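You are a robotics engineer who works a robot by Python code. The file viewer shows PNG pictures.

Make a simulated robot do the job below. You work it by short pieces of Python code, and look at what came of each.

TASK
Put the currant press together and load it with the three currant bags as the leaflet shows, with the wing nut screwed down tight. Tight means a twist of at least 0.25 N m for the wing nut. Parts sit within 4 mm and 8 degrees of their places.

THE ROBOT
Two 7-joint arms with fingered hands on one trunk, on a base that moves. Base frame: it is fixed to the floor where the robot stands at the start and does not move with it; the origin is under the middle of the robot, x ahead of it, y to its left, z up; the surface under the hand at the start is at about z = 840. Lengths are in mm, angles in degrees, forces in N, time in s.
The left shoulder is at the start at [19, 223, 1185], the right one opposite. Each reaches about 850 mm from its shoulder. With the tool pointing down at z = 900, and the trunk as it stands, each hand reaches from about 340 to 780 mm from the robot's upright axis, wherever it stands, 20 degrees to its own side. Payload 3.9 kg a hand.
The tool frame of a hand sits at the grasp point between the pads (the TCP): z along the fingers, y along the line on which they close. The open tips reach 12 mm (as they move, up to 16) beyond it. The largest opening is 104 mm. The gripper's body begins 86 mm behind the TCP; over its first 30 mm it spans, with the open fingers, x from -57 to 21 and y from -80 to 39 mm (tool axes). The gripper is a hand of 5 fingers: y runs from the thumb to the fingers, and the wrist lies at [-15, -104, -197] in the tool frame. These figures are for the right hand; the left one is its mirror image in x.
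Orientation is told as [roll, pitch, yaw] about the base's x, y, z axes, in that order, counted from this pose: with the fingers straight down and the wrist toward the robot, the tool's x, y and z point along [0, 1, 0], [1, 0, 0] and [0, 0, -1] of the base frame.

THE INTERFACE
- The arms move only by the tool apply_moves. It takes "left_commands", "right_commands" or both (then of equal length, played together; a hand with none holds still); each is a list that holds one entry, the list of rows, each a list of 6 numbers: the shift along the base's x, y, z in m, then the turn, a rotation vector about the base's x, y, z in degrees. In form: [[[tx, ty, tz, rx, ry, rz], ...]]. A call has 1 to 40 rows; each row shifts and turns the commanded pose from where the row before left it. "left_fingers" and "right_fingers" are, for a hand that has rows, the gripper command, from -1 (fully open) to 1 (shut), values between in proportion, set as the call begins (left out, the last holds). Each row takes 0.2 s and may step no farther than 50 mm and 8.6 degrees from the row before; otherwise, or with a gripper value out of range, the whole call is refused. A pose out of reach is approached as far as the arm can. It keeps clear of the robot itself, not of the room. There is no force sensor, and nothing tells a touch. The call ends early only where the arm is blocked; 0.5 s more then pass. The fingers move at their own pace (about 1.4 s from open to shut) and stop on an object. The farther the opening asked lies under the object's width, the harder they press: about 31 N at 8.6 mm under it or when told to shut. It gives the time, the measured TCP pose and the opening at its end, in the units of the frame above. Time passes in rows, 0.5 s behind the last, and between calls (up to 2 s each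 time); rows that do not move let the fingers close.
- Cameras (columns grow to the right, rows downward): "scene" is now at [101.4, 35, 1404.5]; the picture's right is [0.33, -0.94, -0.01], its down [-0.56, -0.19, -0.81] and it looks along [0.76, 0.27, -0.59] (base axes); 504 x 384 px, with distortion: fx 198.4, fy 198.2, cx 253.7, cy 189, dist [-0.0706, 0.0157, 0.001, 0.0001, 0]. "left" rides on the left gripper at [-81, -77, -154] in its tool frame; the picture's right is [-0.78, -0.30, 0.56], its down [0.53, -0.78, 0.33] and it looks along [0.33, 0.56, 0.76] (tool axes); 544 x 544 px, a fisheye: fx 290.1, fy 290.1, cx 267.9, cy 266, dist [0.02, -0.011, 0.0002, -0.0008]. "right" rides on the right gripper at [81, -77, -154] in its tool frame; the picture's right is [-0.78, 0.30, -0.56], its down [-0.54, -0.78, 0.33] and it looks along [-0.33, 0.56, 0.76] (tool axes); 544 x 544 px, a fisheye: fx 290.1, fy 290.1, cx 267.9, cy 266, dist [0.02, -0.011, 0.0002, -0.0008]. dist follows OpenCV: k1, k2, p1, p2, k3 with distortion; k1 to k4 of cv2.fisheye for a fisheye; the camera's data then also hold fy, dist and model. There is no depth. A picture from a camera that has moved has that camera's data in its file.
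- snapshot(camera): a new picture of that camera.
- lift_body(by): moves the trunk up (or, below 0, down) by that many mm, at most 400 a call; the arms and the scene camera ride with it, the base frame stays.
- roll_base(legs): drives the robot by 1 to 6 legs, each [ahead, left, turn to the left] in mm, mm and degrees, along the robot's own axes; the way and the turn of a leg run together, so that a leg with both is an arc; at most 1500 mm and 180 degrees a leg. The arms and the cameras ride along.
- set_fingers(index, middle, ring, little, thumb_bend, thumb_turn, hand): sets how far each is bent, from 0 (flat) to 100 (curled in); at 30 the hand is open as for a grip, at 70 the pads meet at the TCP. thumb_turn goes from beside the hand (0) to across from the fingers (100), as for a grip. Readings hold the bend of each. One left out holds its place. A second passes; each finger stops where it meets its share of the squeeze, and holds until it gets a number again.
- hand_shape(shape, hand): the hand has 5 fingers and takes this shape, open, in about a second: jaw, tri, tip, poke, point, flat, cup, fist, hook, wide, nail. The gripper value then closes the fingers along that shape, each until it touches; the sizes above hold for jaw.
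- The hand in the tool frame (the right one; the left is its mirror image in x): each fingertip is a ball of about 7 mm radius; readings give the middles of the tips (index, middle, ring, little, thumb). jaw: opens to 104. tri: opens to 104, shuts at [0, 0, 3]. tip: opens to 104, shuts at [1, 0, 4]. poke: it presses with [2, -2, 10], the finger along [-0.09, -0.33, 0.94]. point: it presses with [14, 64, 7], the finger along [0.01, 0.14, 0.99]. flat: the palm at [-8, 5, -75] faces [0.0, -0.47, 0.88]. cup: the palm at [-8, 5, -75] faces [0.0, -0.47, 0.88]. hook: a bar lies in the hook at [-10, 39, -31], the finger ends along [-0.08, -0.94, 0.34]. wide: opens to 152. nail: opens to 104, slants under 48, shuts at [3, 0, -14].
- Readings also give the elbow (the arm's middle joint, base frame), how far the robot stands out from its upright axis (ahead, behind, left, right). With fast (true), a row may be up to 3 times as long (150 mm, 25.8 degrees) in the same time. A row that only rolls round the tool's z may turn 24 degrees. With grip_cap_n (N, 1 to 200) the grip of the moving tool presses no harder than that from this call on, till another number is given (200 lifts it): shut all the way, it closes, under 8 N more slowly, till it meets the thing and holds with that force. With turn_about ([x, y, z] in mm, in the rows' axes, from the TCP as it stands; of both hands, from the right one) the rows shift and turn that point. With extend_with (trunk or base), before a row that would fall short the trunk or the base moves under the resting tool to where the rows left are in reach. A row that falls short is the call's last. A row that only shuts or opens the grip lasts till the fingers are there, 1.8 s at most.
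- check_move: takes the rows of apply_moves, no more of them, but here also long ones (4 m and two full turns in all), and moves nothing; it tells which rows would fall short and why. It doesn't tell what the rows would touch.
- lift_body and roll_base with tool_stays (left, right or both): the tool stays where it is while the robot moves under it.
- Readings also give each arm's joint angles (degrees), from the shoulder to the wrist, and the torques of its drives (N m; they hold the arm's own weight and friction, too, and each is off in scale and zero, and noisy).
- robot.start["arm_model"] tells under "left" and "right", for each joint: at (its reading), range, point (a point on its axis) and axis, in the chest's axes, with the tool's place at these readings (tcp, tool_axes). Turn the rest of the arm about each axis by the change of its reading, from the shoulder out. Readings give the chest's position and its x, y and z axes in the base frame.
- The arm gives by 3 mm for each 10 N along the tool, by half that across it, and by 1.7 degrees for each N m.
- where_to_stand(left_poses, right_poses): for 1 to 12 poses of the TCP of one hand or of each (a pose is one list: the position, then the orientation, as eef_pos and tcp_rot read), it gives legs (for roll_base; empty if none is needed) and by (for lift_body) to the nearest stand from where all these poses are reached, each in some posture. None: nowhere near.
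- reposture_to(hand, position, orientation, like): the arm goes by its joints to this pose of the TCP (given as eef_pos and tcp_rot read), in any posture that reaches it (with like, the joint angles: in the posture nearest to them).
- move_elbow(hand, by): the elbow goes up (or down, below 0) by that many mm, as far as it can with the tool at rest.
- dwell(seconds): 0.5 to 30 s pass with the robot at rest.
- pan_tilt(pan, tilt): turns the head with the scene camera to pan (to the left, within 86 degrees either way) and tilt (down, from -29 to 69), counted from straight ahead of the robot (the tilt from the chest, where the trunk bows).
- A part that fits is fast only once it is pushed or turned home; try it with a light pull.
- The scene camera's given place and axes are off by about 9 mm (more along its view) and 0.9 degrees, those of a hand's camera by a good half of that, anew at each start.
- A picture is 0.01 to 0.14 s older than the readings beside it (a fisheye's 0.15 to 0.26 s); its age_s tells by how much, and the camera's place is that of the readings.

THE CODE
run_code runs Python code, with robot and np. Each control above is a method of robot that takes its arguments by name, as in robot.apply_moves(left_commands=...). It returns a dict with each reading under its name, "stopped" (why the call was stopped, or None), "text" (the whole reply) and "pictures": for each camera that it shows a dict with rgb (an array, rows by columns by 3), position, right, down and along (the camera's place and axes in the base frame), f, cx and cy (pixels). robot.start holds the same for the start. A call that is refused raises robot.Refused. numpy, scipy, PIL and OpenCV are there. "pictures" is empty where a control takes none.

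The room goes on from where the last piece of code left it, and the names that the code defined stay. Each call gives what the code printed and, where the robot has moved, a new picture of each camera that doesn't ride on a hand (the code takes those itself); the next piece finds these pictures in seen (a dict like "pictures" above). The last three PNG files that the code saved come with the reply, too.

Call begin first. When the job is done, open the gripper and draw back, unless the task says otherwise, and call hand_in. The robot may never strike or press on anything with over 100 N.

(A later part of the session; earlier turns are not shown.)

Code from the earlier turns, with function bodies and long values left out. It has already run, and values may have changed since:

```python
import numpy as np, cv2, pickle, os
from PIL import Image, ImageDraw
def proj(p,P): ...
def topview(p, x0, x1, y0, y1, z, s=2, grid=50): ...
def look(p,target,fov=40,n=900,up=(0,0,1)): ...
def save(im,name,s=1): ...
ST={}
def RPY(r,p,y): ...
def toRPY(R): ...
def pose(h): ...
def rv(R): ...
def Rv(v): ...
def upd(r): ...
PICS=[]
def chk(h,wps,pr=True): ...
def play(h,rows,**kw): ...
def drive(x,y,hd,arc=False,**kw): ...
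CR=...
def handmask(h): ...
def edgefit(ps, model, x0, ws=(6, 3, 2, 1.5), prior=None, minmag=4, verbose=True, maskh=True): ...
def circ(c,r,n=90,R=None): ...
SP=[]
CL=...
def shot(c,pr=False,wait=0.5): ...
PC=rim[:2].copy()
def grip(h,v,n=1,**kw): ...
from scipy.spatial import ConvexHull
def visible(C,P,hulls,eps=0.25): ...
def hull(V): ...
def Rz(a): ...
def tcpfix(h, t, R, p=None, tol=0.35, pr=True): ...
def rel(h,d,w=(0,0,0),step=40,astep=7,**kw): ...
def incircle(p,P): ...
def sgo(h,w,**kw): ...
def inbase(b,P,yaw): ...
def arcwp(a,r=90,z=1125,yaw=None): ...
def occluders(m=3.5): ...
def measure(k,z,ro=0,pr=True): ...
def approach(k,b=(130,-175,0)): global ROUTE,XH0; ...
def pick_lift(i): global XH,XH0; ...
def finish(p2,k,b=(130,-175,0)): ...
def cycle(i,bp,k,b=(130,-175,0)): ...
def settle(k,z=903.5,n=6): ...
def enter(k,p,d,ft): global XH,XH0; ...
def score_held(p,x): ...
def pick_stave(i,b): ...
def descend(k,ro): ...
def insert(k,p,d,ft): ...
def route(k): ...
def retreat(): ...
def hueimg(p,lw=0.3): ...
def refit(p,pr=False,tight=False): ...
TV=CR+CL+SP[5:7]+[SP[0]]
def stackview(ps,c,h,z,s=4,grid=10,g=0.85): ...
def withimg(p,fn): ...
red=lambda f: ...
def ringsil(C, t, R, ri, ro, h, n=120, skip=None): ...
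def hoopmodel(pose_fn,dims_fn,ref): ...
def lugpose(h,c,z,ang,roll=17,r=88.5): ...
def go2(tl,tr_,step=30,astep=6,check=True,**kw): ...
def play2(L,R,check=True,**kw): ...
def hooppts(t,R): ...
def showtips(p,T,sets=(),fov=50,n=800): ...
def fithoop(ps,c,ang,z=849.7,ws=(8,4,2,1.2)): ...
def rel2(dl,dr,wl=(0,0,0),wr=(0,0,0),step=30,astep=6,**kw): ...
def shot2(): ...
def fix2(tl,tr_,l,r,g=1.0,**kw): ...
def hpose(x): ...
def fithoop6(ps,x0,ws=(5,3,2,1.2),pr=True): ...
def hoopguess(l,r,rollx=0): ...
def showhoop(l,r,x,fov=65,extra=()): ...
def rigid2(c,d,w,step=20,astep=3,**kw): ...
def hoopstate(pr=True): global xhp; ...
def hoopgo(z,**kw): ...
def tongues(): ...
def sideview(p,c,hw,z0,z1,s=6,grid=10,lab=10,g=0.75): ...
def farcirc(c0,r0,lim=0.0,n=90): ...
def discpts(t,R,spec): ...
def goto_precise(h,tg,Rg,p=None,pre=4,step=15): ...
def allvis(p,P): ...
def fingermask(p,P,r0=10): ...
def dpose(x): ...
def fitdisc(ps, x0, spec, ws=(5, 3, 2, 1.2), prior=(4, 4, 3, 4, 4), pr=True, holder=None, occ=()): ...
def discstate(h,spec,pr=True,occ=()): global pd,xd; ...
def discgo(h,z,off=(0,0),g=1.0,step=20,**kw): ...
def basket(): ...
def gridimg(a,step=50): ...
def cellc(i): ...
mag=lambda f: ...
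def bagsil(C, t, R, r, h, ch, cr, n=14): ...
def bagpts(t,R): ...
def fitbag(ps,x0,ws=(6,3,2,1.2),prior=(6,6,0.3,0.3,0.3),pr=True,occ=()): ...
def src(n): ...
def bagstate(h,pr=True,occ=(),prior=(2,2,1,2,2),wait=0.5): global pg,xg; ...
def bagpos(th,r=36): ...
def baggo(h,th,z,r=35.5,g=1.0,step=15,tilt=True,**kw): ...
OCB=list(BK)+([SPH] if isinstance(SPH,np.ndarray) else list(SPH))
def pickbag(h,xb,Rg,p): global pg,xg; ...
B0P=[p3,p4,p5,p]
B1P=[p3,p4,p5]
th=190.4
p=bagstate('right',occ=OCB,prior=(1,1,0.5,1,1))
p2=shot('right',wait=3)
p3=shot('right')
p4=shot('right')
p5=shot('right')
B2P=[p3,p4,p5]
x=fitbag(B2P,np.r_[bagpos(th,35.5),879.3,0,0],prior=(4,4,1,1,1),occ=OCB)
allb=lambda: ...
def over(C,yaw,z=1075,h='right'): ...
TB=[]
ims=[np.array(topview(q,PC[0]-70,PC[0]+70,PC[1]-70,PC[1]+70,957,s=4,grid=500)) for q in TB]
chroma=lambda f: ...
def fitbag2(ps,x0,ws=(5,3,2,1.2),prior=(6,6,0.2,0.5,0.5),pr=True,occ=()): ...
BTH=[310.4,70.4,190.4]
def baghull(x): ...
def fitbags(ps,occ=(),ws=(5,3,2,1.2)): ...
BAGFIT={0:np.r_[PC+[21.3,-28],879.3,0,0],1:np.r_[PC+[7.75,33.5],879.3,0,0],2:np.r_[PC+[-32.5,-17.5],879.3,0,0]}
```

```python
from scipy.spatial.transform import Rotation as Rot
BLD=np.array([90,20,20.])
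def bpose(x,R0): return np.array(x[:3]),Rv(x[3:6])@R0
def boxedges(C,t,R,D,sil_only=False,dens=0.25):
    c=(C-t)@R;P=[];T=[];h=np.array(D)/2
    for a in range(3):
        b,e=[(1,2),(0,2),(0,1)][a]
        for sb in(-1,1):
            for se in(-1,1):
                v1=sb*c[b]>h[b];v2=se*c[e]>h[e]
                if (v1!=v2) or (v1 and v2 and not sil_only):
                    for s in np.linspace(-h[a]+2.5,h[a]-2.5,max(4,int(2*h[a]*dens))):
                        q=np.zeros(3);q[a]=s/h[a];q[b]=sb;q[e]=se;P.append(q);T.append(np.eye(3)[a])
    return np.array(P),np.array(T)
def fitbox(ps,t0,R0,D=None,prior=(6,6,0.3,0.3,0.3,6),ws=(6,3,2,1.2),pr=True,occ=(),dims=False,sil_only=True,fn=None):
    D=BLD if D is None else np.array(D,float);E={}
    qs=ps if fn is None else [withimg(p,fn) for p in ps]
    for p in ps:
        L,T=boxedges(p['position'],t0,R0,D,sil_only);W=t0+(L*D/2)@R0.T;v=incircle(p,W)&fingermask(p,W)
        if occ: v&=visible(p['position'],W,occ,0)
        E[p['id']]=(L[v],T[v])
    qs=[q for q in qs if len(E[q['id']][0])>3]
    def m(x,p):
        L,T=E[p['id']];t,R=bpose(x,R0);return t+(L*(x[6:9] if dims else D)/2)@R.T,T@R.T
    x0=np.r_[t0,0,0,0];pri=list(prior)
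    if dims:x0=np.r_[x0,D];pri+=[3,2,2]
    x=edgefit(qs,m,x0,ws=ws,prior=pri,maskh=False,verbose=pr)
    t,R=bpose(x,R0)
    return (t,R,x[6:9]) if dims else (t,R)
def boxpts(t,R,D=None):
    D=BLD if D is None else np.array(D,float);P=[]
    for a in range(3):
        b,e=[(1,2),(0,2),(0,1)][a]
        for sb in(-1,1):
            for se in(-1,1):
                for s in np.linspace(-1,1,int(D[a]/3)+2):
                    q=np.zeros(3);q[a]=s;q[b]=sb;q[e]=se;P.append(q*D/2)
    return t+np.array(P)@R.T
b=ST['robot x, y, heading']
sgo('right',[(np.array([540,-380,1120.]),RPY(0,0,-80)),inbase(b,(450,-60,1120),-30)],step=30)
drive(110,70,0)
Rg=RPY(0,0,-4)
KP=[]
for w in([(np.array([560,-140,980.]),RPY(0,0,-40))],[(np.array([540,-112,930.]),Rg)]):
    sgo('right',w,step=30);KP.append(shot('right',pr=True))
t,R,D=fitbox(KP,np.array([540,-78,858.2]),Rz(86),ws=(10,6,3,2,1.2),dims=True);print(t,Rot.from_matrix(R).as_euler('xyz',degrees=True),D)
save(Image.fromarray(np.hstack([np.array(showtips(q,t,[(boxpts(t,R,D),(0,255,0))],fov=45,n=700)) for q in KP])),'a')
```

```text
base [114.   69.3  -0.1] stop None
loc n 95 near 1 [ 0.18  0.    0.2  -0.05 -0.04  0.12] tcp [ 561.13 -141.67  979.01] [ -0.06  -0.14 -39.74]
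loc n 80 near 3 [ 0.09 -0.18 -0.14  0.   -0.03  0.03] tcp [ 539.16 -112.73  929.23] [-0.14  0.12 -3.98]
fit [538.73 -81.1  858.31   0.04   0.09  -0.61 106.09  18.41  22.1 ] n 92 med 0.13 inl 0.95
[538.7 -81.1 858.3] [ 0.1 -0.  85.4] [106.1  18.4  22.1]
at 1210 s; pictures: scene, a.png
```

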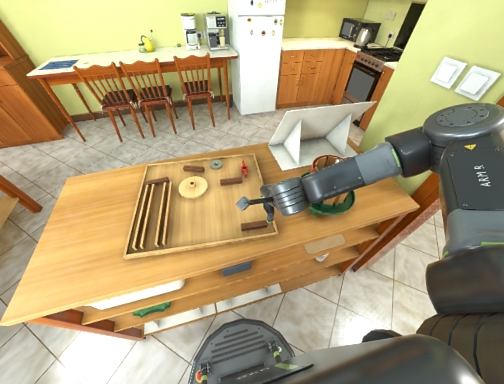

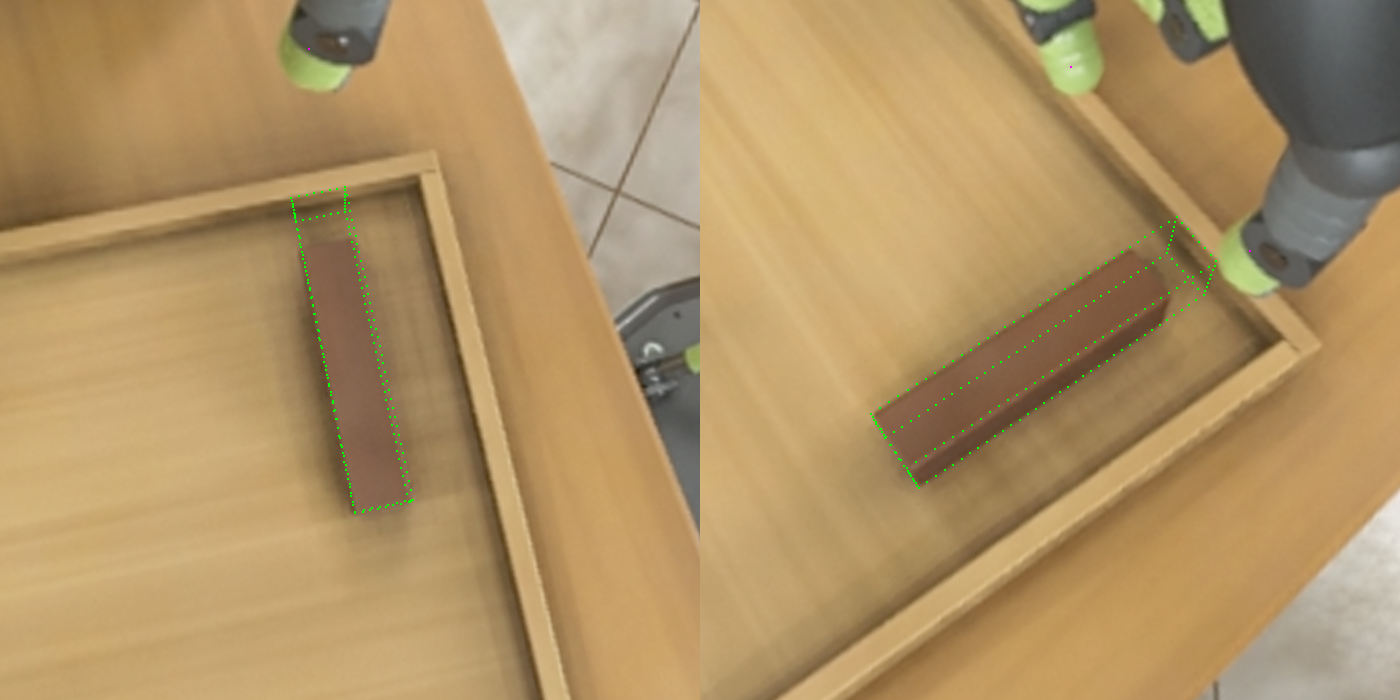

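```python
brown=lambda f:(f[...,0]-f[...,1]-0.7*(f[...,1]-f[...,2]))/(f.sum(2)+25)*500
def inview(ps,t,maxd=450):
    o=[]
    for q in ps:
        if q.get('cam')=='scene' or 'tv' not in q: continue
        u=proj(q,t[None])[0]
        if np.isfinite(u).all() and np.hypot(*(u-267))<220 and np.linalg.norm(q['position']-t)<maxd and handmask(q['cam'])[int(u[1]),int(u[0])]>0 and (t-q['position'])@q['along']>0: o.append(q)
    return o
old=[q for q in (PICS if isinstance(PICS,list) else PICS.values()) if q.get('fused')]
print(len(old))
BLK={}
ims=[]
for k,(c,a) in enumerate([((539,-73),85.4),((770,-40),86),((880,107),70),((838,262),93)]):
    t=np.r_[c,858.2];ps=inview(old,t,380)
    ps=ps[::max(1,len(ps)//14)]+(KP if k==0 else [])
    t,R=fitbox(ps,t,Rz(a),ws=(8,5,3),fn=brown,pr=False)
    t,R,D=fitbox(ps,t,R,ws=(3,2,1.2),dims=True,prior=(3,3,1,0.3,0.3,3));print(k,len(ps),t,Rot.from_matrix(R).as_euler('xyz',degrees=True),D)
    BLK[k]=(t,R)
    q=min(ps,key=lambda q:np.linalg.norm(q['position']-t));ims.append(np.array(showtips(q,t,[(boxpts(t,R,D),(0,255,0))],fov=40,n=450)))
save(Image.fromarray(np.hstack(ims)),'a')
```

```text
359
fit [540.18 -72.37 857.3   -0.16   0.04  -0.28  89.4   17.4   22.35] n 837 med 0.33 inl 0.86
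0 17 [540.2 -72.4 857.3] [ 0.1 -0.5 85.1] [89.4 17.4 22.3]
fit [768.04 -36.14 857.61  -0.63   0.21  -0.72  89.5   19.52  19.44] n 1031 med 0.22 inl 0.9
1 19 [768.  -36.1 857.6] [-1.5 -0.9 86.3] [89.5 19.5 19.4]
fit [882.34 109.04 857.88   0.02   0.6   -0.2   89.21  19.85  19.4 ] n 1413 med 0.28 inl 0.87
2 27 [882.3 109.  857.9] [-2.6 -0.7 69.1] [89.2 19.9 19.4]
fit [839.   262.16 858.92   0.08  -0.8    0.33  89.41  18.71  19.42] n 641 med 0.37 inl 0.8
3 14 [839.  262.2 858.9] [-0.7 -0.8 94.7] [89.4 18.7 19.4]
at 1210 s; pictures: a.png
```

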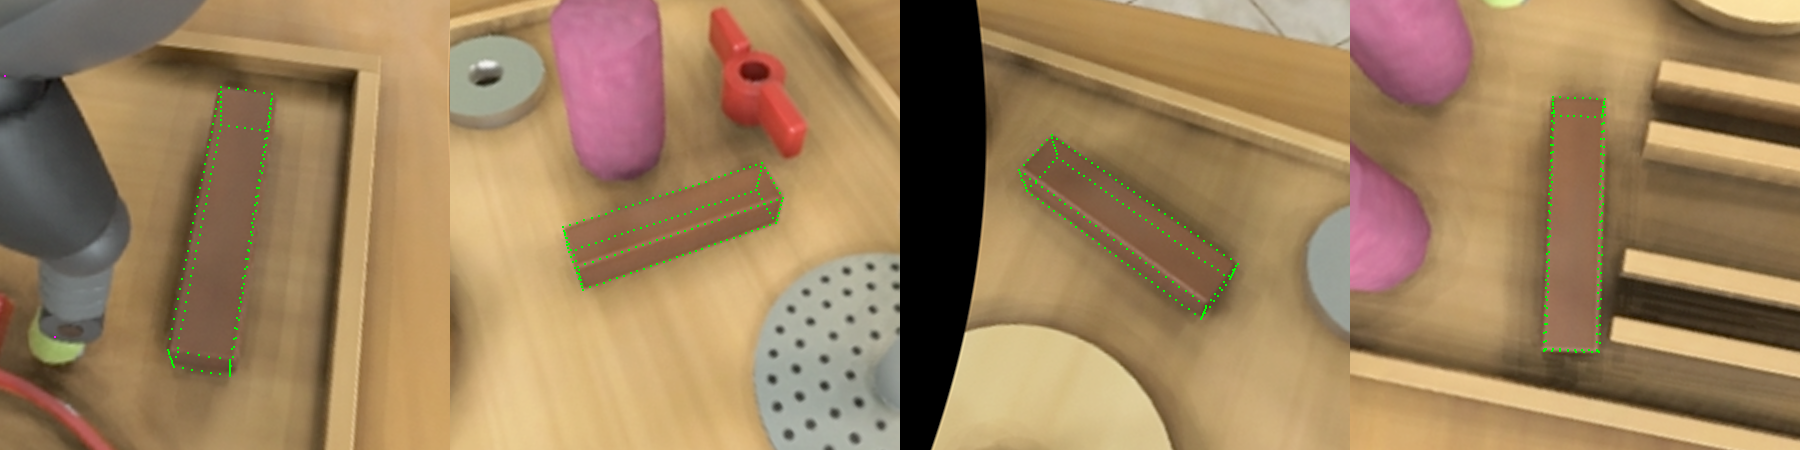

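```python
BLD=np.array([89.5,19.5,19.5])
w=[(np.array([600,-90,950.]),RPY(0,0,-70))]
sgo('right',w,step=30);KP.append(shot('right',pr=True))
t,R=fitbox(KP,np.array([540,-72.4,858.2]),Rz(85.2),ws=(4,3,2,1.2));print(t,Rot.from_matrix(R).as_euler('xyz',degrees=True))
t2,R2,D=fitbox(KP,t,R,ws=(3,2,1.2),dims=True,prior=(3,3,1,0.3,0.3,3));print(t2,D)
save(Image.fromarray(np.hstack([np.array(showtips(q,t,[(boxpts(t,R),(0,255,0))],fov=35,n=600)) for q in KP])),'a')
```

```text
loc n 52 near 4 [ 0.33 -0.13  0.19  0.05 -0.11  0.03] tcp [598.65 -88.56 948.59] [  0.23   0.06 -69.98]
fit [539.48 -72.31 858.3   -0.05   0.09   0.12] n 131 med 0.27 inl 0.82
[539.5 -72.3 858.3] [ 0.1  0.1 85.3]
fit [539.75 -72.13 857.63   0.09   0.61   0.1   89.36  17.93  22.55] n 142 med 0.22 inl 0.88
[539.8 -72.1 857.6] [89.4 17.9 22.5]
at 1213 s; pictures: scene, a.png
```

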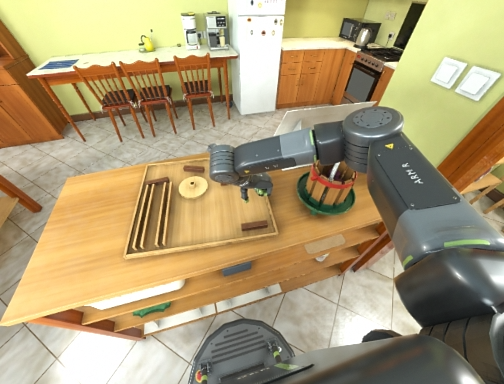

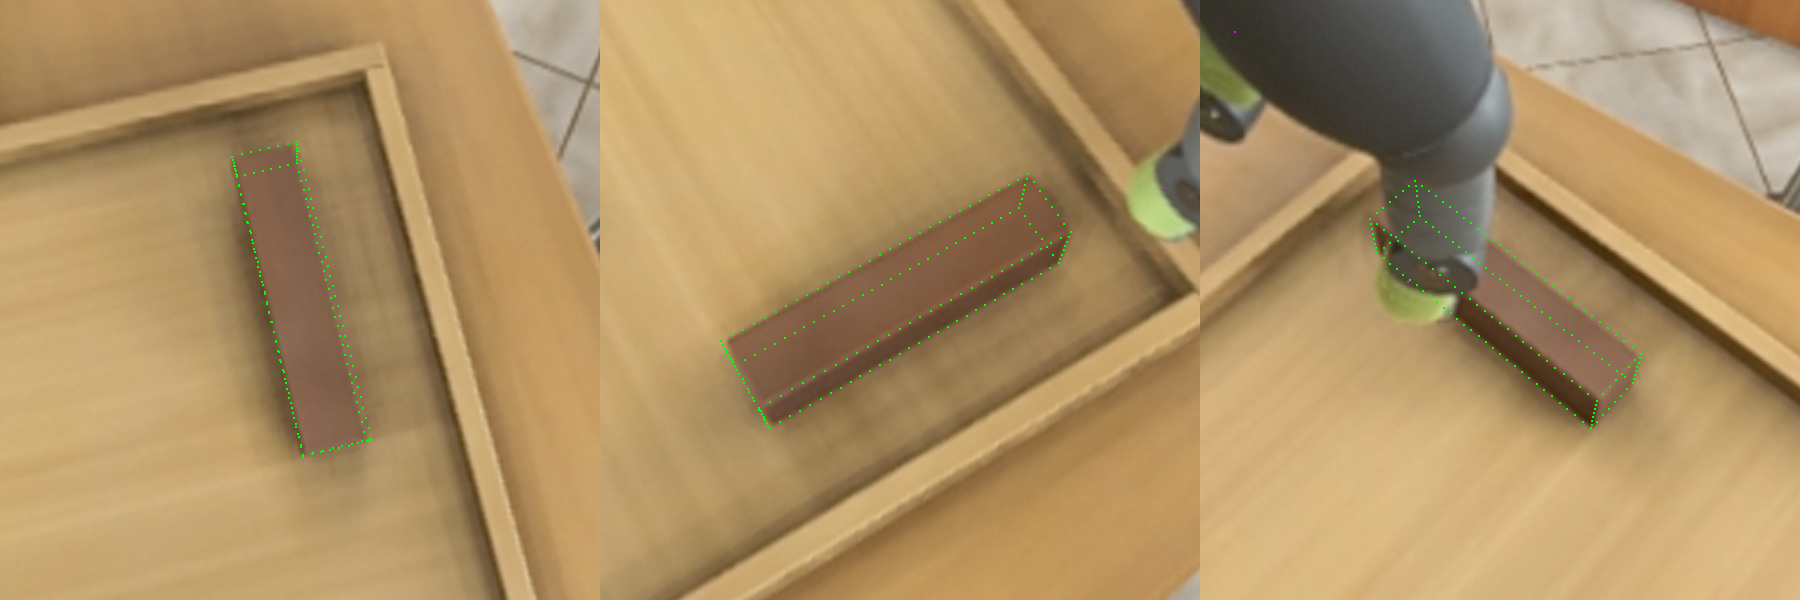

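```python
BLK[0]=(t,Rz(85.3));t=np.array([539.5,-72.3,858.2]);a=Rz(85.3)[:,0]
Rg=RPY(0,0,-4.7)
tg=t-a*35.5+[0,0,3.7]+Rg@np.array([0,0.8,0])
grip('right',0.3,grip_cap_n=8)
sgo('right',[(tg+[0,0,40],Rg)],step=25)
goto_precise('right',tg,Rg)
p0=shot('right');print(p0['tv']-tg,toRPY(p0['Rv']))
grip('right',1,grip_cap_n=2.5);upd(robot.dwell(seconds=1))
p1=shot('right');print(p1['tips'][[0,4]])
arc=lambda f:(-80.3*np.cos(np.radians(f))+10*np.sin(np.radians(f)))*a+(80.3*np.sin(np.radians(f))+10*np.cos(np.radians(f)))*np.array([0,0,1.])
play('right',[list((arc(f+4)-arc(f))/1000)+[0,0,0] for f in range(0,16,4)])
p2=shot('right');print(p2['tv'],p2['tips'][[0,4]])
n_=np.cross([0,0,1],a)
R16=Rv(n_*16)@Rz(85.3);piv=t+a*44.8-[0,0,10]
tt=piv+R16@np.array([-44.8,0,10])
save(Image.fromarray(np.hstack([np.array(showtips(p1,t,[(boxpts(t,Rz(85.3)),(0,255,0))],fov=50,n=700)),np.array(showtips(p2,t,[(boxpts(tt,R16),(0,255,0))],fov=50,n=700))])),'a')
```

```text
grip right 0.3 open 35.2 tips [[0.0, 24.7, 3.8], [-8.4, -4.2, -47.4], [-24.9, -6.7, -54.6], [-36.4, -7.6, -62.7], [0.0, -26.7, 3.6]] [56.0, 93.0, 95.0, 96.0, 57.0, 100.0]
fix [ -1.26   0.73 -40.97] [-0.31 -0.22 -0.03]
fix [ 0.05  1.17 -4.34] [-0.15  0.21  0.08]
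[-0.3  0.5  0.6] [ 0.2 -0.2 -4.8]
grip right 1 open 19.3 tips [[-0.3, 16.5, 4.1], [-8.4, -4.2, -48.5], [-24.8, -6.8, -57.2], [-35.9, -7.8, -63.2], [-0.5, -16.3, 2.4]] [63.0, 94.0, 96.0, 97.0, 63.0, 100.0]
[[ -0.3  16.5   4.1]
 [  0.1 -14.7   3.6]]
[ 538.9 -101.4  883.4] [[ -0.3  16.5   4.1]
 [  0.  -15.    4.2]]
at 1224 s; pictures: scene, a.png
```

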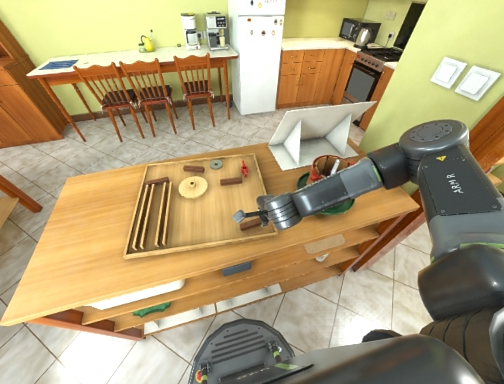

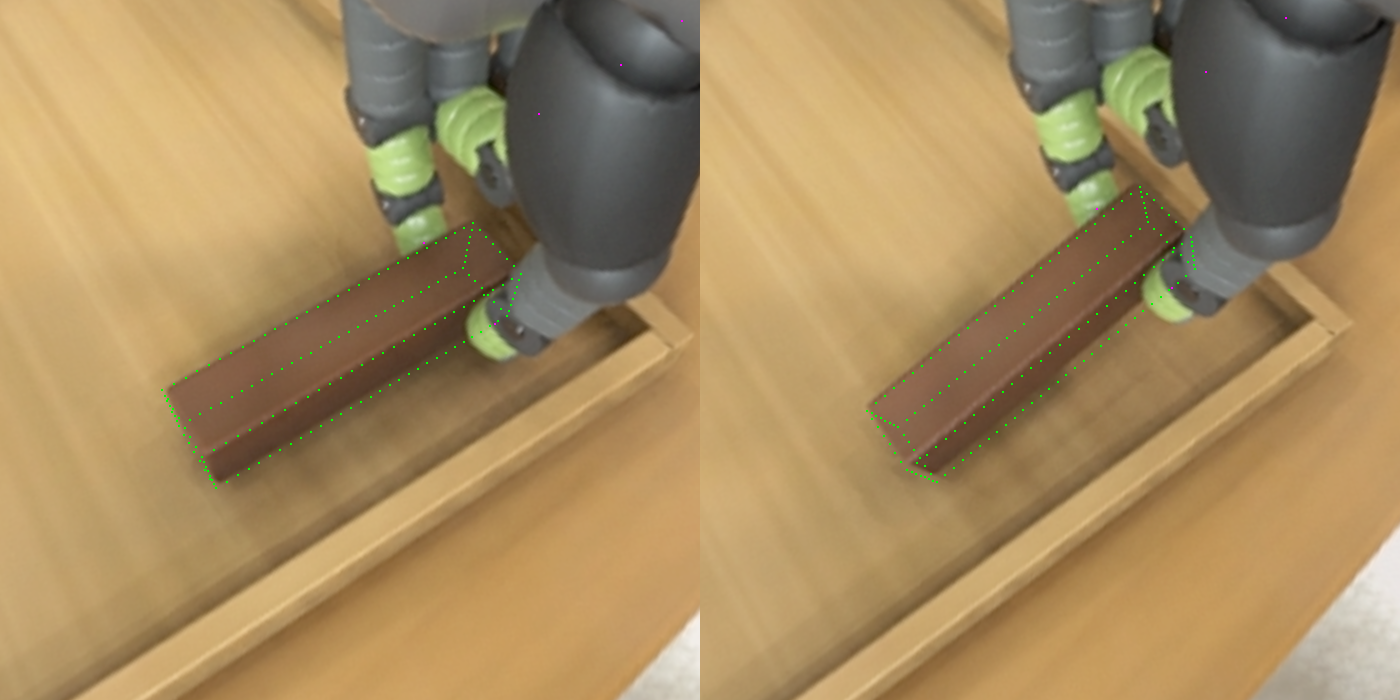

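```python
def predblk(f):
    R=Rv(n_*f)@Rz(85.3);return piv+R@np.array([-44.8,0,10]),R
play('right',[list((arc(f+4)-arc(f))/1000)+[0,0,0] for f in range(16,52,4)])
p2=shot('right');print(p2['tv'],p2['tips'][[0,4]])
t1,R1=fitbox([p2],*predblk(52),prior=(2,2,2,4,4,4),ws=(8,5,3,2,1.2))
save(showtips(p2,t1,[(boxpts(t1,R1),(0,255,0))],fov=50,n=700),'a')
print(R1.round(2),(p2['tv']+p2['Rv']@p2['tips'][[0,4]].mean(0)-t1)@R1)
```

```text
[541.2 -68.2 921.8] [[ -0.3  16.5   4.1]
 [  0.  -15.    4.2]]
fit [542.32 -47.92 889.43  -5.41   1.69   3.42] n 10 med 0.19 inl 0.9
[[-0.  -1.   0. ]
 [ 0.5  0.   0.8]
 [-0.8  0.   0.5]] [-34.8   0.6  -2.1]
at 1227 s; pictures: scene, a.png
```

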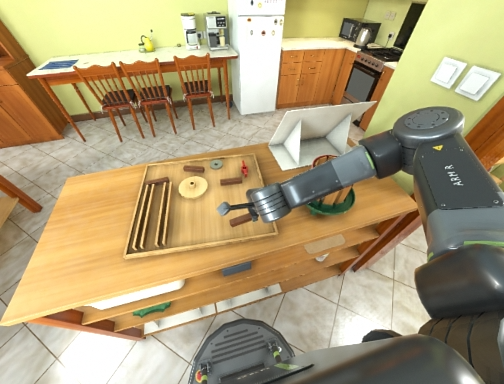

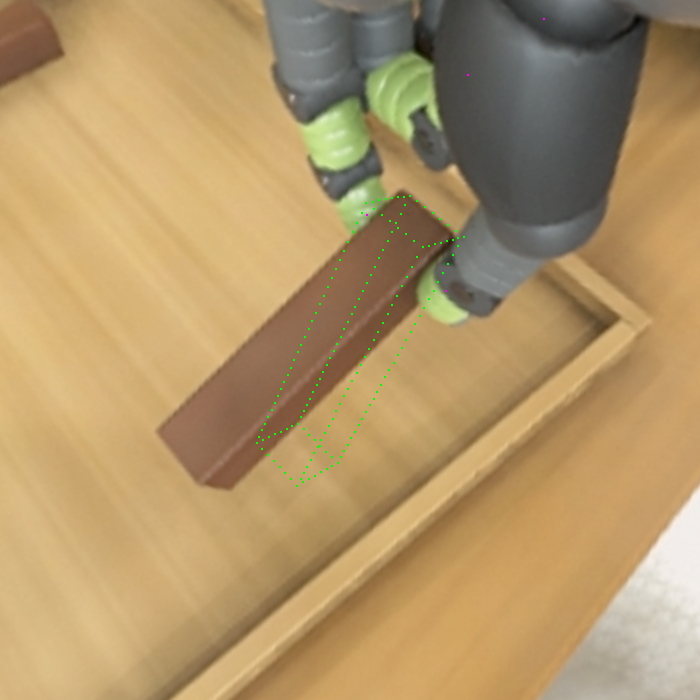

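```python
def blkguess(p,f,s=35):
    R=p['Rv']@Rg.T@Rv(n_*f)@Rz(85.3);c=p['tv']+p['Rv']@p['tips'][[0,4]].mean(0);return c+R[:,0]*s,R
def blkfit(p,fs=range(10,101,5),s=35,occ=()):
    # coarse search on pivot angle by brown colour, then edge fit
    q=brown(p['rgb'].astype(np.float32));best=None
    for f in fs:
        t,R=blkguess(p,f,s);P=t+np.array([[x,0,0] for x in np.linspace(-20,40,13)])@R.T;u=proj(p,P).round().astype(int)
        sc=q[u[:,1],u[:,0]].mean()
        if best is None or sc>best[0]:best=(sc,f)
    t,R=fitbox([p],*blkguess(p,best[1],s),prior=(2,2,2,4,4,4),ws=(8,5,3,2,1.2),occ=occ)
    print('angle0',best[1],'dip',np.degrees(np.arcsin(-R[2,0])).round(1),'pinch in block',(p['tv']+p['Rv']@p['tips'][[0,4]].mean(0)-t)@R)
    return t,R
t1,R1=blkfit(p2)
grip('right',1,grip_cap_n=1.2)
p2=shot('right',wait=2);print(p2['tv'],p2['tips'][[0,4]])
t1,R1=blkfit(p2)
save(showtips(p2,t1,[(boxpts(t1,R1),(0,255,0))],fov=50,n=700),'a')
```

```text
fit [548.09 -41.32 898.    11.66  -0.85  -7.81] n 42 med 0.16 inl 0.86
angle0 45 dip 33.2 pinch in block [-34.    0.3   1.2]
grip right 1 open 11.6 tips [[-0.6, 17.8, 4.6], [-7.2, -3.7, -51.7], [-24.5, -6.0, -59.2], [-35.4, -8.1, -64.7], [1.3, -15.1, 2.9]] [61.0, 96.0, 98.0, 99.0, 66.0, 100.0]
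[541.2 -68.2 921.7] [[  0.   15.9   5.4]
 [  1.2 -16.3   3.5]]
fit [538.85 -61.31 882.41  -0.44   6.32  -0.79] n 10 med 0.17 inl 0.9
angle0 80 dip 79.1 pinch in block [-35.5   0.8  -0.4]
at 1229 s; pictures: scene, a.png
```

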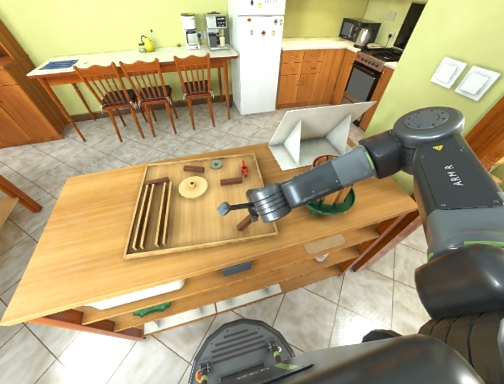

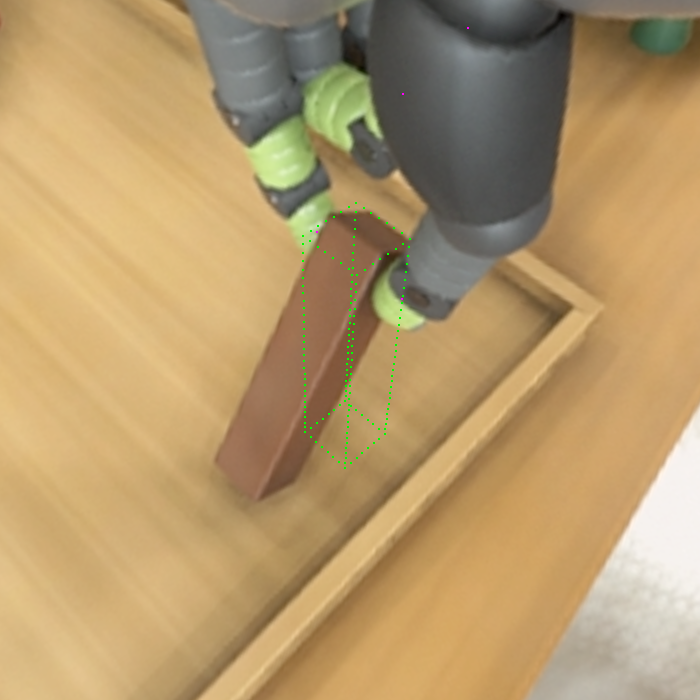

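```python
def edgescore(p,t,R,D=None):
    D=BLD if D is None else D
    L,T=boxedges(p['position'],t,R,D,True);W=t+(L*D/2)@R.T;v=fingermask(p,W)&incircle(p,W)
    if 'gm' not in p:
        f=cv2.GaussianBlur(p['rgb'].astype(np.float32),(0,0),1.5);p['gm']=np.sqrt((cv2.Sobel(f,-1,1,0)**2+cv2.Sobel(f,-1,0,1)**2).sum(2))
    u=np.clip(proj(p,W[v]).round().astype(int),0,543);return np.minimum(p['gm'][u[:,1],u[:,0]],150).mean()
def blkfit(p,fs=range(10,111,2),s=35,occ=()):
    best=max(((edgescore(p,*blkguess(p,f,s)),f) for f in fs))
    t,R=fitbox([p],*blkguess(p,best[1],s),prior=(1.5,1.5,1.5,4,4,4),ws=(6,4,3,2,1.2),occ=occ,sil_only=False)
    print('angle0',best[1],'dip',np.degrees(np.arcsin(-R[2,0])).round(1),'pinch in block',(p['tv']+p['Rv']@p['tips'][[0,4]].mean(0)-t)@R,'low z',boxpts(t,R)[:,2].min().round(1))
    return t,R
t1,R1=blkfit(p2)
save(showtips(p2,t1,[(boxpts(t1,R1),(0,255,0))],fov=50,n=700),'a')
```

```text
fit [543.1  -47.51 888.65   1.27   0.8    0.23] n 78 med 0.13 inl 0.99
angle0 54 dip 52.7 pinch in block [-35.    0.7   1.3] low z 847.0
at 1229 s; pictures: a.png
```

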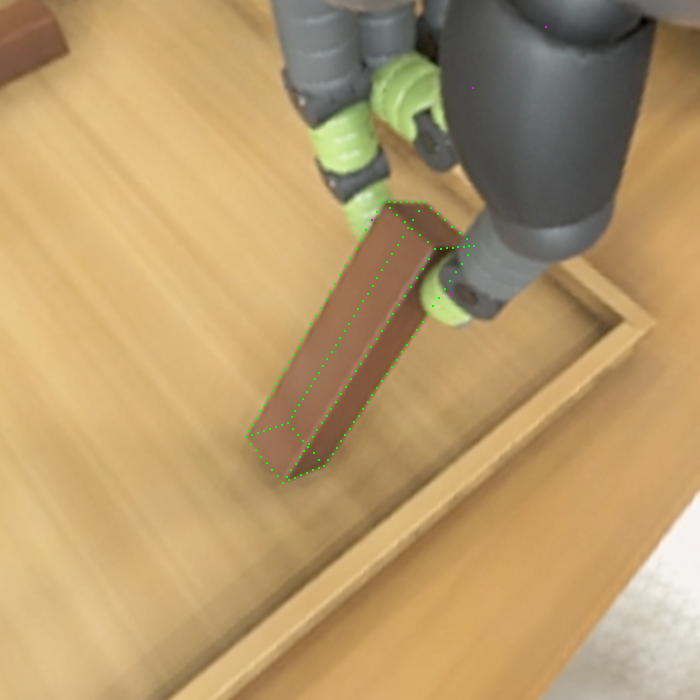

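```python
rows=[list((arc(f+3.8)-arc(f)-[0,0,0.12])/1000)+[0,0,0] for f in np.arange(52.5,90,3.8)]
play('right',rows)
p2=shot('right',wait=1);print(p2['tv'],p2['tips'][[0,4]])
t1,R1=blkfit(p2)
save(showtips(p2,t1,[(boxpts(t1,R1),(0,255,0))],fov=50,n=700),'a')
print(R1.round(3))
```

```text
[546.6 -17.7 931.1] [[  0.   15.9   5.4]
 [  0.6 -17.    3.9]]
fit [547.07  -0.71 895.2    6.69   1.74   2.86] n 79 med 0.16 inl 1.0
angle0 64 dip 57.2 pinch in block [-35.3   1.5   2.9] low z 852.0
[[-0.  -1.   0. ]
 [ 0.5  0.   0.8]
 [-0.8  0.   0.5]]
at 1233 s; pictures: scene, a.png
```

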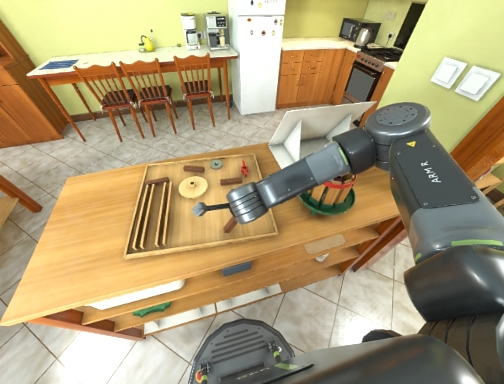

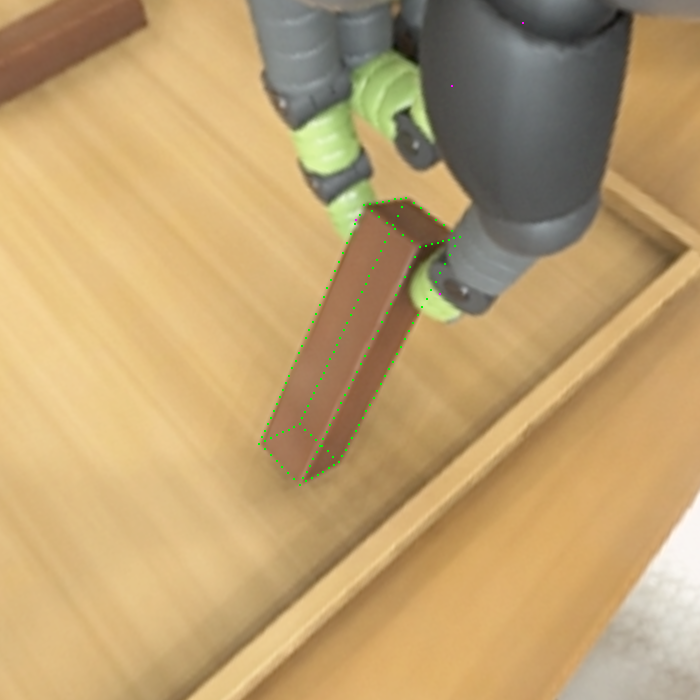

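```python
grip('right',1,grip_cap_n=3)
p2=shot('right');t1,R1=blkfit(p2)
def alignw(u,v):
    c=np.cross(u,v);s=np.linalg.norm(c);return c/s*np.degrees(np.arctan2(s,u@v)) if s>1e-9 else np.zeros(3)
wv=alignw(R1[:,0],np.array([0,0,-1.]));print(wv)
P,R=pose('right')
w=[(P+[0,0,12],R),(P+[0,0,12],Rv(wv)@R)]
sgo('right',w,step=10,astep=4)
p2=shot('right');t1,R1=blkfit(p2);print(R1[:,0],p2['tv'])
save(showtips(p2,t1,[(boxpts(t1,R1),(0,255,0))],fov=50,n=700),'a')
```

```text
grip right 1 open 13.3 tips [[-0.1, 15.3, 3.3], [-8.4, -4.2, -51.9], [-24.6, -5.5, -60.4], [-36.4, -8.0, -65.1], [0.6, -17.0, 3.9]] [63.0, 96.0, 98.0, 99.0, 65.0, 100.0]
fit [547.94  -0.18 895.89   2.25  -0.6    3.01] n 78 med 0.1 inl 1.0
angle0 60 dip 57.6 pinch in block [-35.9   1.3   2.4] low z 852.8
[-32.4   1.6   0. ]
fit [548.96 -18.23 903.8   -0.93  -1.87   0.17] n 77 med 0.15 inl 0.99
angle0 54 dip 86.0 pinch in block [-35.8   0.6   1.8] low z 858.2
[ 0.1  0.  -1. ] [547.  -16.7 943.3]
at 1237 s; pictures: scene, a.png
```

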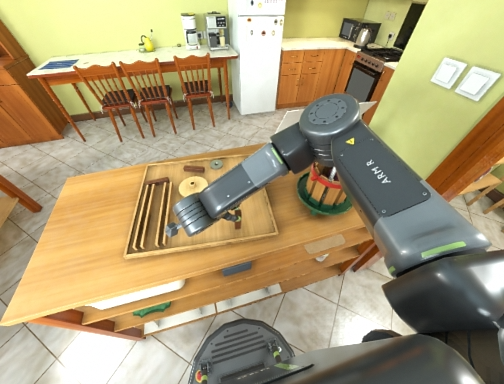

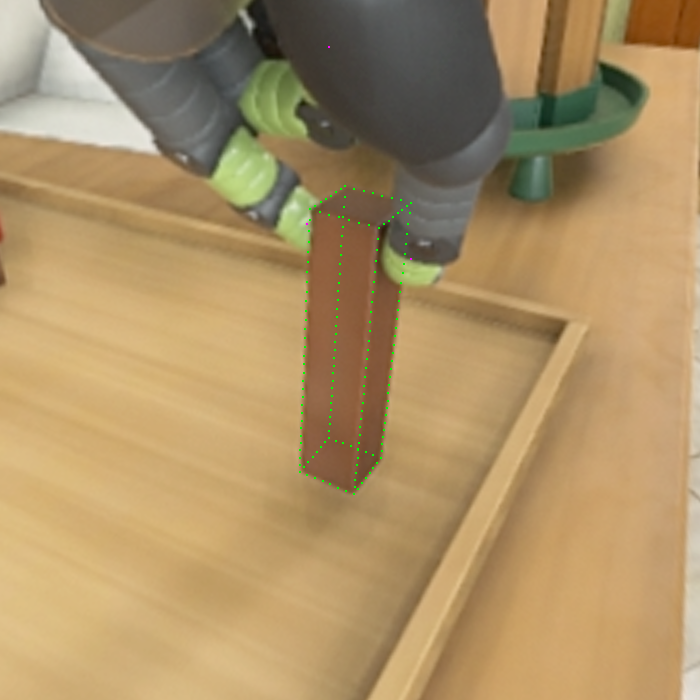

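```python
wv=alignw(R1[:,0],np.array([0,0,-1.]));print(wv)
rel('right',[0,0,-4],wv,astep=2)
p2=shot('right');t1,R1=blkfit(p2);print(R1[:,0].round(3),p2['tv'])
low=t1[2]-44.9
wv=alignw(R1[:,0],np.array([0,0,-1.]));print(wv,low)
rel('right',[0,0,848.2-low-0.5],wv*0.7,step=2)
p2=shot('right');t1,R1=blkfit(p2);print(R1[:,0].round(3),p2['tv'])
save(showtips(p2,t1,[(boxpts(t1,R1),(0,255,0))],fov=50,n=700),'a')
```

```text
[-2.5  3.   0. ]
fit [543.47 -19.45 900.19   1.56   0.25   1.51] n 75 med 0.14 inl 0.99
angle0 56 dip 87.8 pinch in block [-35.9   0.3   1.9] low z 855.0
[-0.  0. -1.] [544.9 -16.3 938.9]
[-0.6 -2.1 -0. ] 855.285937752957
fit [545.58 -21.38 892.89   1.31   0.44   2.12] n 76 med 0.14 inl 1.0
angle0 56 dip 89.1 pinch in block [-36.    0.5   1.9] low z 848.0
[-0. -0. -1.] [546.  -17.4 931.4]
at 1240 s; pictures: scene, a.png
```

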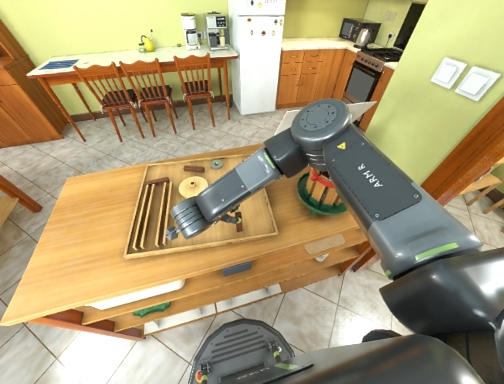

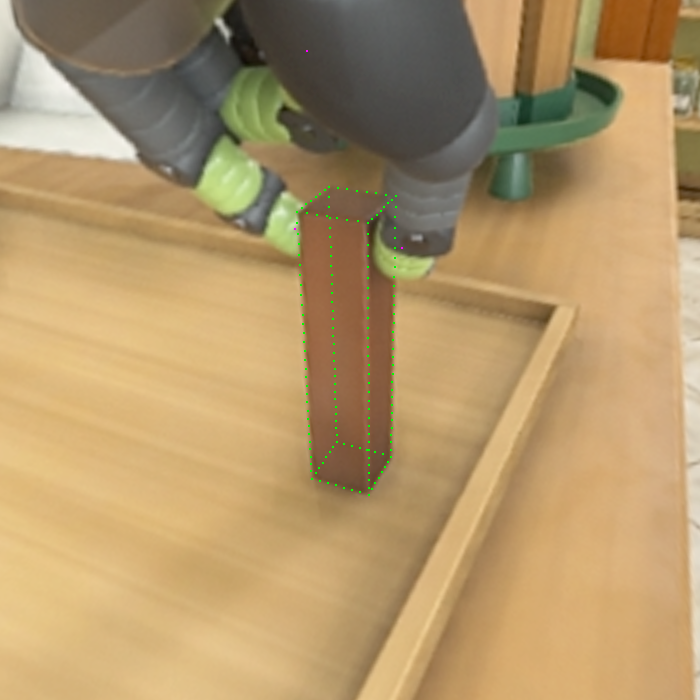

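```python
grip('right',0.3)
p2=shot('right')
tb,Rb=fitbox([p2],np.r_[t1[:2],893.1],Rv(alignw(R1[:,0],np.array([0,0,-1.])))@R1,prior=(3,3,0.3,0.4,0.4,4),ws=(5,3,2,1.2),sil_only=False);print(tb,Rb.round(3))
yw=np.degrees(np.arctan2(-Rb[1,1],-Rb[0,1]));print(yw)
save(showtips(p2,tb,[(boxpts(tb,Rb),(0,255,0))],fov=50,n=700),'a')
```

```text
grip right 0.3 open 34.5 tips [[0.6, 26.2, 4.4], [-9.1, -3.4, -46.5], [-25.9, -6.9, -56.9], [-35.1, -7.8, -61.6], [-0.4, -26.7, 3.0]] [55.0, 93.0, 95.0, 96.0, 57.0, 100.0]
fit [544.62 -21.19 892.82  -0.21  -0.13   0.27] n 87 med 0.13 inl 0.99
[544.6 -21.2 892.8] [[ 0. -1.  0.]
 [-0.  0.  1.]
 [-1. -0. -0.]]
-1.8884652617094744
at 1242 s; pictures: scene, a.png
```

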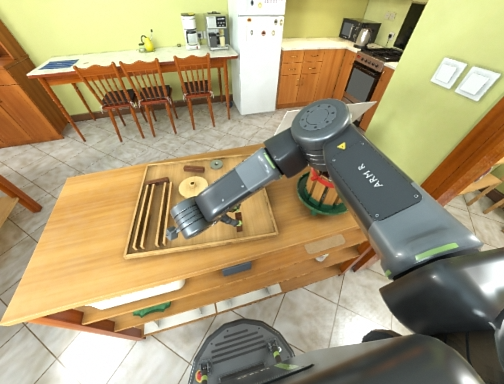

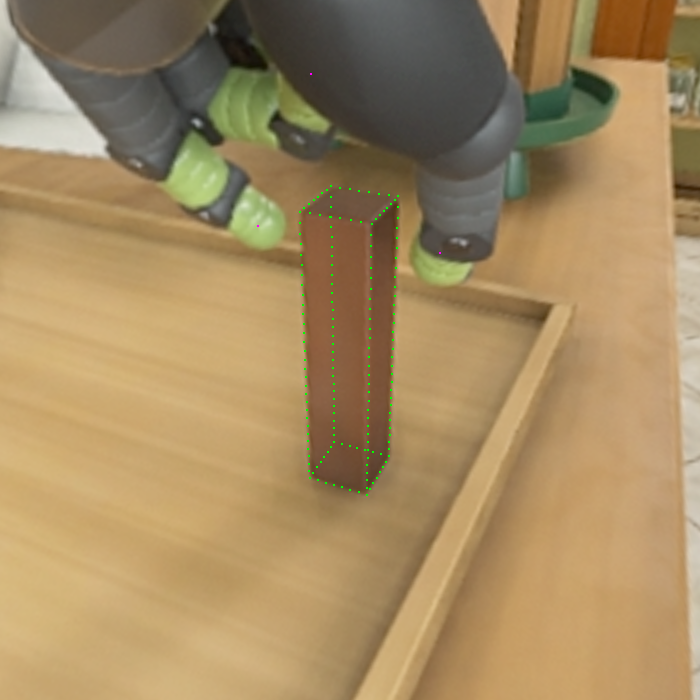

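```python
Rg2=RPY(0,0,yw);tg=np.r_[tb[:2],938.2-7+3.7]+Rg2@np.array([0,0.3,0])
sgo('right',[(tg+[0,0,6],Rg2)],step=10,astep=4)
goto_precise('right',tg,Rg2,pre=2)
p0=shot('right');print(p0['tv']-tg,toRPY(p0['Rv']))
e=tg-p0['tv']
if np.abs(e).max()>1.2: rel('right',e*0.8)
grip('right',1,grip_cap_n=4);grip('right',1,grip_cap_n=14)
p1=shot('right');tk,Rk=fitbox([p1],tb,Rb,prior=(2,2,0.5,3,3,4),ws=(5,3,2,1.2),sil_only=False);pk=p1
def blkstate(h='right',occ=(),prior=(1.5,1.5,1,3,3,3),pr=True,wait=0.5,fit=True):
    global tk,Rk,pk
    p=shot(h,wait=wait);Dm=p['Rv']@pk['Rv'].T;t=p['tv']+Dm@(tk-pk['tv']);R=Dm@Rk
    if fit: t,R=fitbox([p],t,R,prior=prior,ws=(4,3,2,1.2),sil_only=False,occ=occ,pr=pr)
    tk,Rk,pk=t,R,p
    with np.printoptions(precision=2):print('   blk',t,'axis',R[:,0],'in tool',(t-p['tv'])@p['Rv'],'rot in tool',rv(p['Rv'].T@R@BK0.T))
    return p
BK0=p1['Rv'].T@Rk
rel('right',[0,0,25],step=10)
p=blkstate()
save(showtips(p,tk,[(boxpts(tk,Rk),(0,255,0))],fov=50,n=700),'a')
```

```text
fix [ 0.55 -1.1  -5.66] [0.07 0.05 0.  ]
fix [ 0.33 -0.56 -1.58] [0.08 0.07 0.04]
[ 0.6 -0.3  0.5] [-0.1 -0.1 -1.9]
grip right 1 open 14.7 tips [[1.1, 13.7, 4.1], [-7.9, -2.9, -52.4], [-25.7, -7.0, -59.5], [-35.6, -8.1, -65.1], [0.1, -16.7, 3.1]] [64.0, 96.0, 98.0, 99.0, 64.0, 100.0]
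grip right 1 open 13.2 tips [[0.5, 13.5, 3.8], [-7.5, -2.5, -56.9], [-25.0, -5.3, -63.7], [-37.4, -5.2, -69.2], [-0.6, -14.3, 3.2]] [64.0, 100.0, 100.0, 100.0, 64.0, 100.0]
fit [544.83 -21.2  892.43   0.5    0.18   0.13] n 71 med 0.2 inl 0.99
fit [545.72 -21.76 916.49   0.14   0.16   0.27] n 72 med 0.15 inl 0.99
   blk [545.72 -21.76 916.49] axis [-0.    0.01 -1.  ] in tool [-0.5  -0.21 43.98] rot in tool [ 0.17  0.14 -0.27]
at 1251 s; pictures: scene, a.png
```

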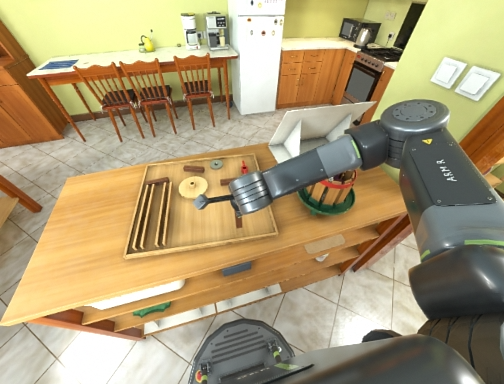

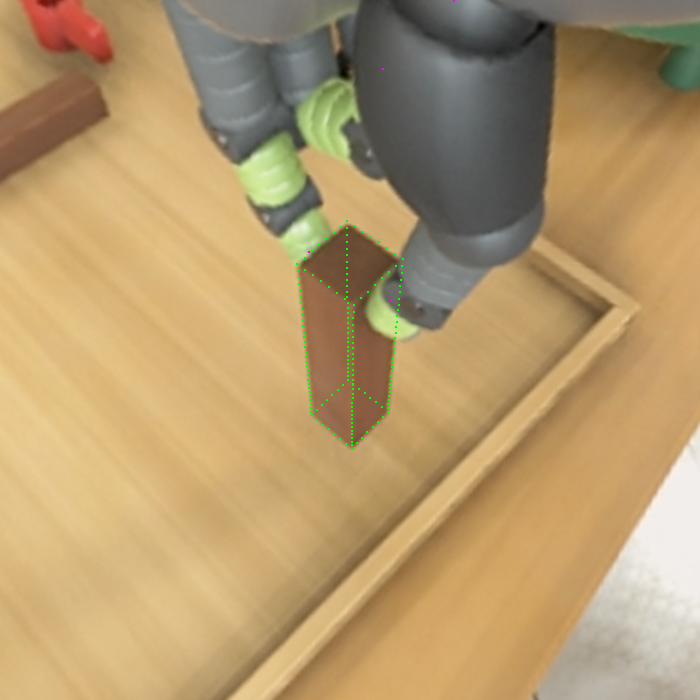

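```python
rel('right',[0,0,893.1-tk[2]+0.3],step=6)
p=blkstate()
grip('right',0.4)
p2=shot('right')
tb,Rb=fitbox([p2],np.r_[tk[:2],893.1],Rv(alignw(Rk[:,0],np.array([0,0,-1.])))@Rk,prior=(3,3,0.3,0.4,0.4,4),ws=(5,3,2,1.2),sil_only=False);print(tb,p2['tv'])
tg=np.r_[tb[:2],932.5]
d,w=tcpfix('right',tg,Rg2,p2);rel('right',d)
p0=shot('right');print(p0['tv']-tg)
grip('right',1,grip_cap_n=4);grip('right',1,grip_cap_n=12)
p1=shot('right');tk,Rk=fitbox([p1],tb,Rb,prior=(2,2,0.5,3,3,4),ws=(5,3,2,1.2),sil_only=False);pk=p1;BK0=p1['Rv'].T@Rk;print((tk-p1['tv'])@p1['Rv'])
rel('right',[0,0,25],step=10)
p=blkstate(wait=3)
save(showtips(p,tk,[(boxpts(tk,Rk),(0,255,0))],fov=50,n=700),'a')
```

```text
fit [545.36 -22.46 891.94   0.25   0.28  -0.1 ] n 67 med 0.1 inl 1.0
   blk [545.36 -22.46 891.94] axis [-0.01  0.01 -1.  ] in tool [-0.75  0.03 44.95] rot in tool [ 0.45  0.38 -0.16]
grip right 0.4 open 30.6 tips [[-0.6, 23.3, 4.5], [-9.1, -5.4, -48.0], [-24.3, -7.3, -56.7], [-37.7, -7.8, -62.8], [-0.2, -24.3, 2.5]] [57.0, 93.0, 96.0, 97.0, 58.0, 100.0]
fit [542.89 -22.42 892.94   0.14  -0.22  -1.69] n 76 med 0.21 inl 0.96
[542.9 -22.4 892.9] [545.2 -21.9 937.1]
fix [-2.26 -0.54 -4.59] [0.09 0.06 0.03]
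[1.  1.4 0.1]
grip right 1 open 13.6 tips [[0.0, 13.6, 4.5], [-9.1, -4.0, -50.1], [-23.7, -7.1, -59.4], [-36.6, -7.8, -65.1], [-0.2, -17.2, 2.9]] [63.0, 95.0, 97.0, 98.0, 63.0, 100.0]
grip right 1 open 11.4 tips [[-0.1, 13.1, 5.2], [-9.1, -3.6, -57.1], [-25.3, -5.7, -63.9], [-36.9, -6.5, -69.0], [-0.2, -17.2, 2.9]] [64.0, 99.0, 100.0, 100.0, 64.0, 100.0]
fit [542.53 -22.22 892.55   0.11  -0.53   1.4 ] n 71 med 0.16 inl 0.99
[-1.1 -1.3 39.8]
fit [541.9  -24.65 915.84   0.05   0.56   0.48] n 72 med 0.17 inl 0.99
   blk [541.9  -24.65 915.84] axis [ 0.    0.01 -1.  ] in tool [-1.63 -1.06 41.  ] rot in tool [ 0.56  0.03 -0.48]
at 1263 s; pictures: scene, a.png
```

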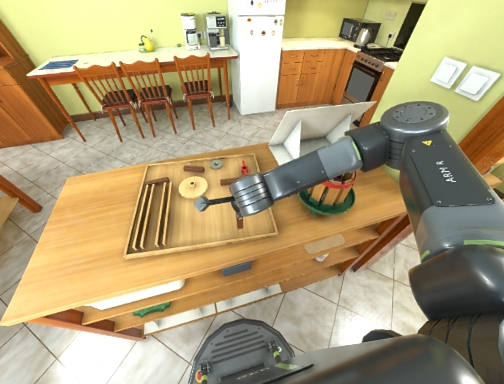

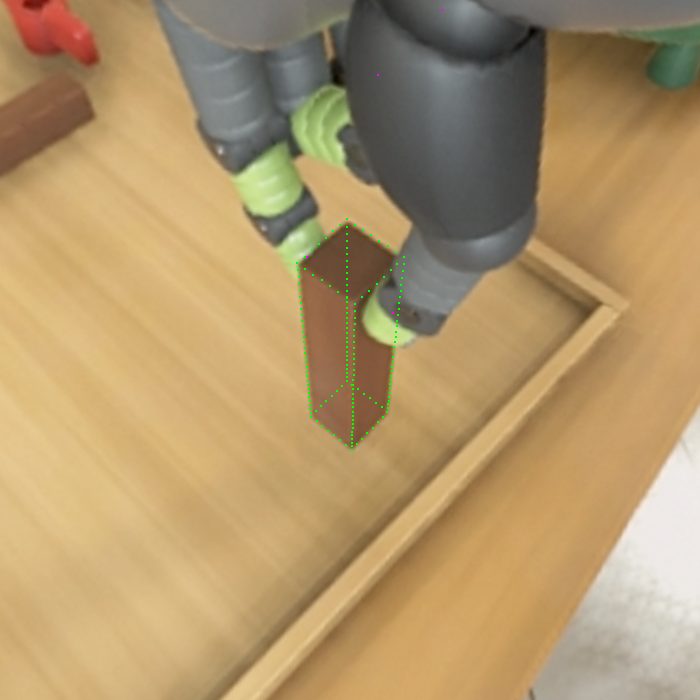

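```python
it0=(tk-pk['tv'])@pk['Rv'];Rit=pk['Rv'].T@Rk
def refit(q,prior=(1.5,1.5,1,3,3,3)):
    t,R=fitbox([q],q['tv']+q['Rv']@it0,q['Rv']@Rit,prior=prior,ws=(3,2,1.2),sil_only=False,pr=False);return ((t-q['tv'])@q['Rv']).round(2),rv(q['Rv'].T@R@Rit.T).round(2)
pa=p;pb=shot('right',wait=10)
for q in(p1,pa,pb):print(refit(q),refit(q,(3,3,0.01,3,3,3)))
c=[np.array(look(q,q['tv']+q['Rv']@[0,0,10],20,500)['rgb']) for q in(p1,pa,pb)]
save(Image.fromarray(np.hstack(c)),'a')
```

```text
(array([-1.9, -0.4, 41.8]), array([-0.3,  0.2, -0. ])) (array([-1.6, -0.8, 41. ]), array([-0.4,  0.1,  0.1]))
(array([-2. , -0.7, 42. ]), array([ 0.2,  0.1, -0.3])) (array([-1.6, -1.1, 41. ]), array([-0.,  0., -0.]))
(array([-1.6, -0.6, 42. ]), array([0.2, 0.3, 0.9])) (array([-1.2, -1.1, 41. ]), array([-0. ,  0.2,  1.1]))
at 1273 s; pictures: scene, a.png
```

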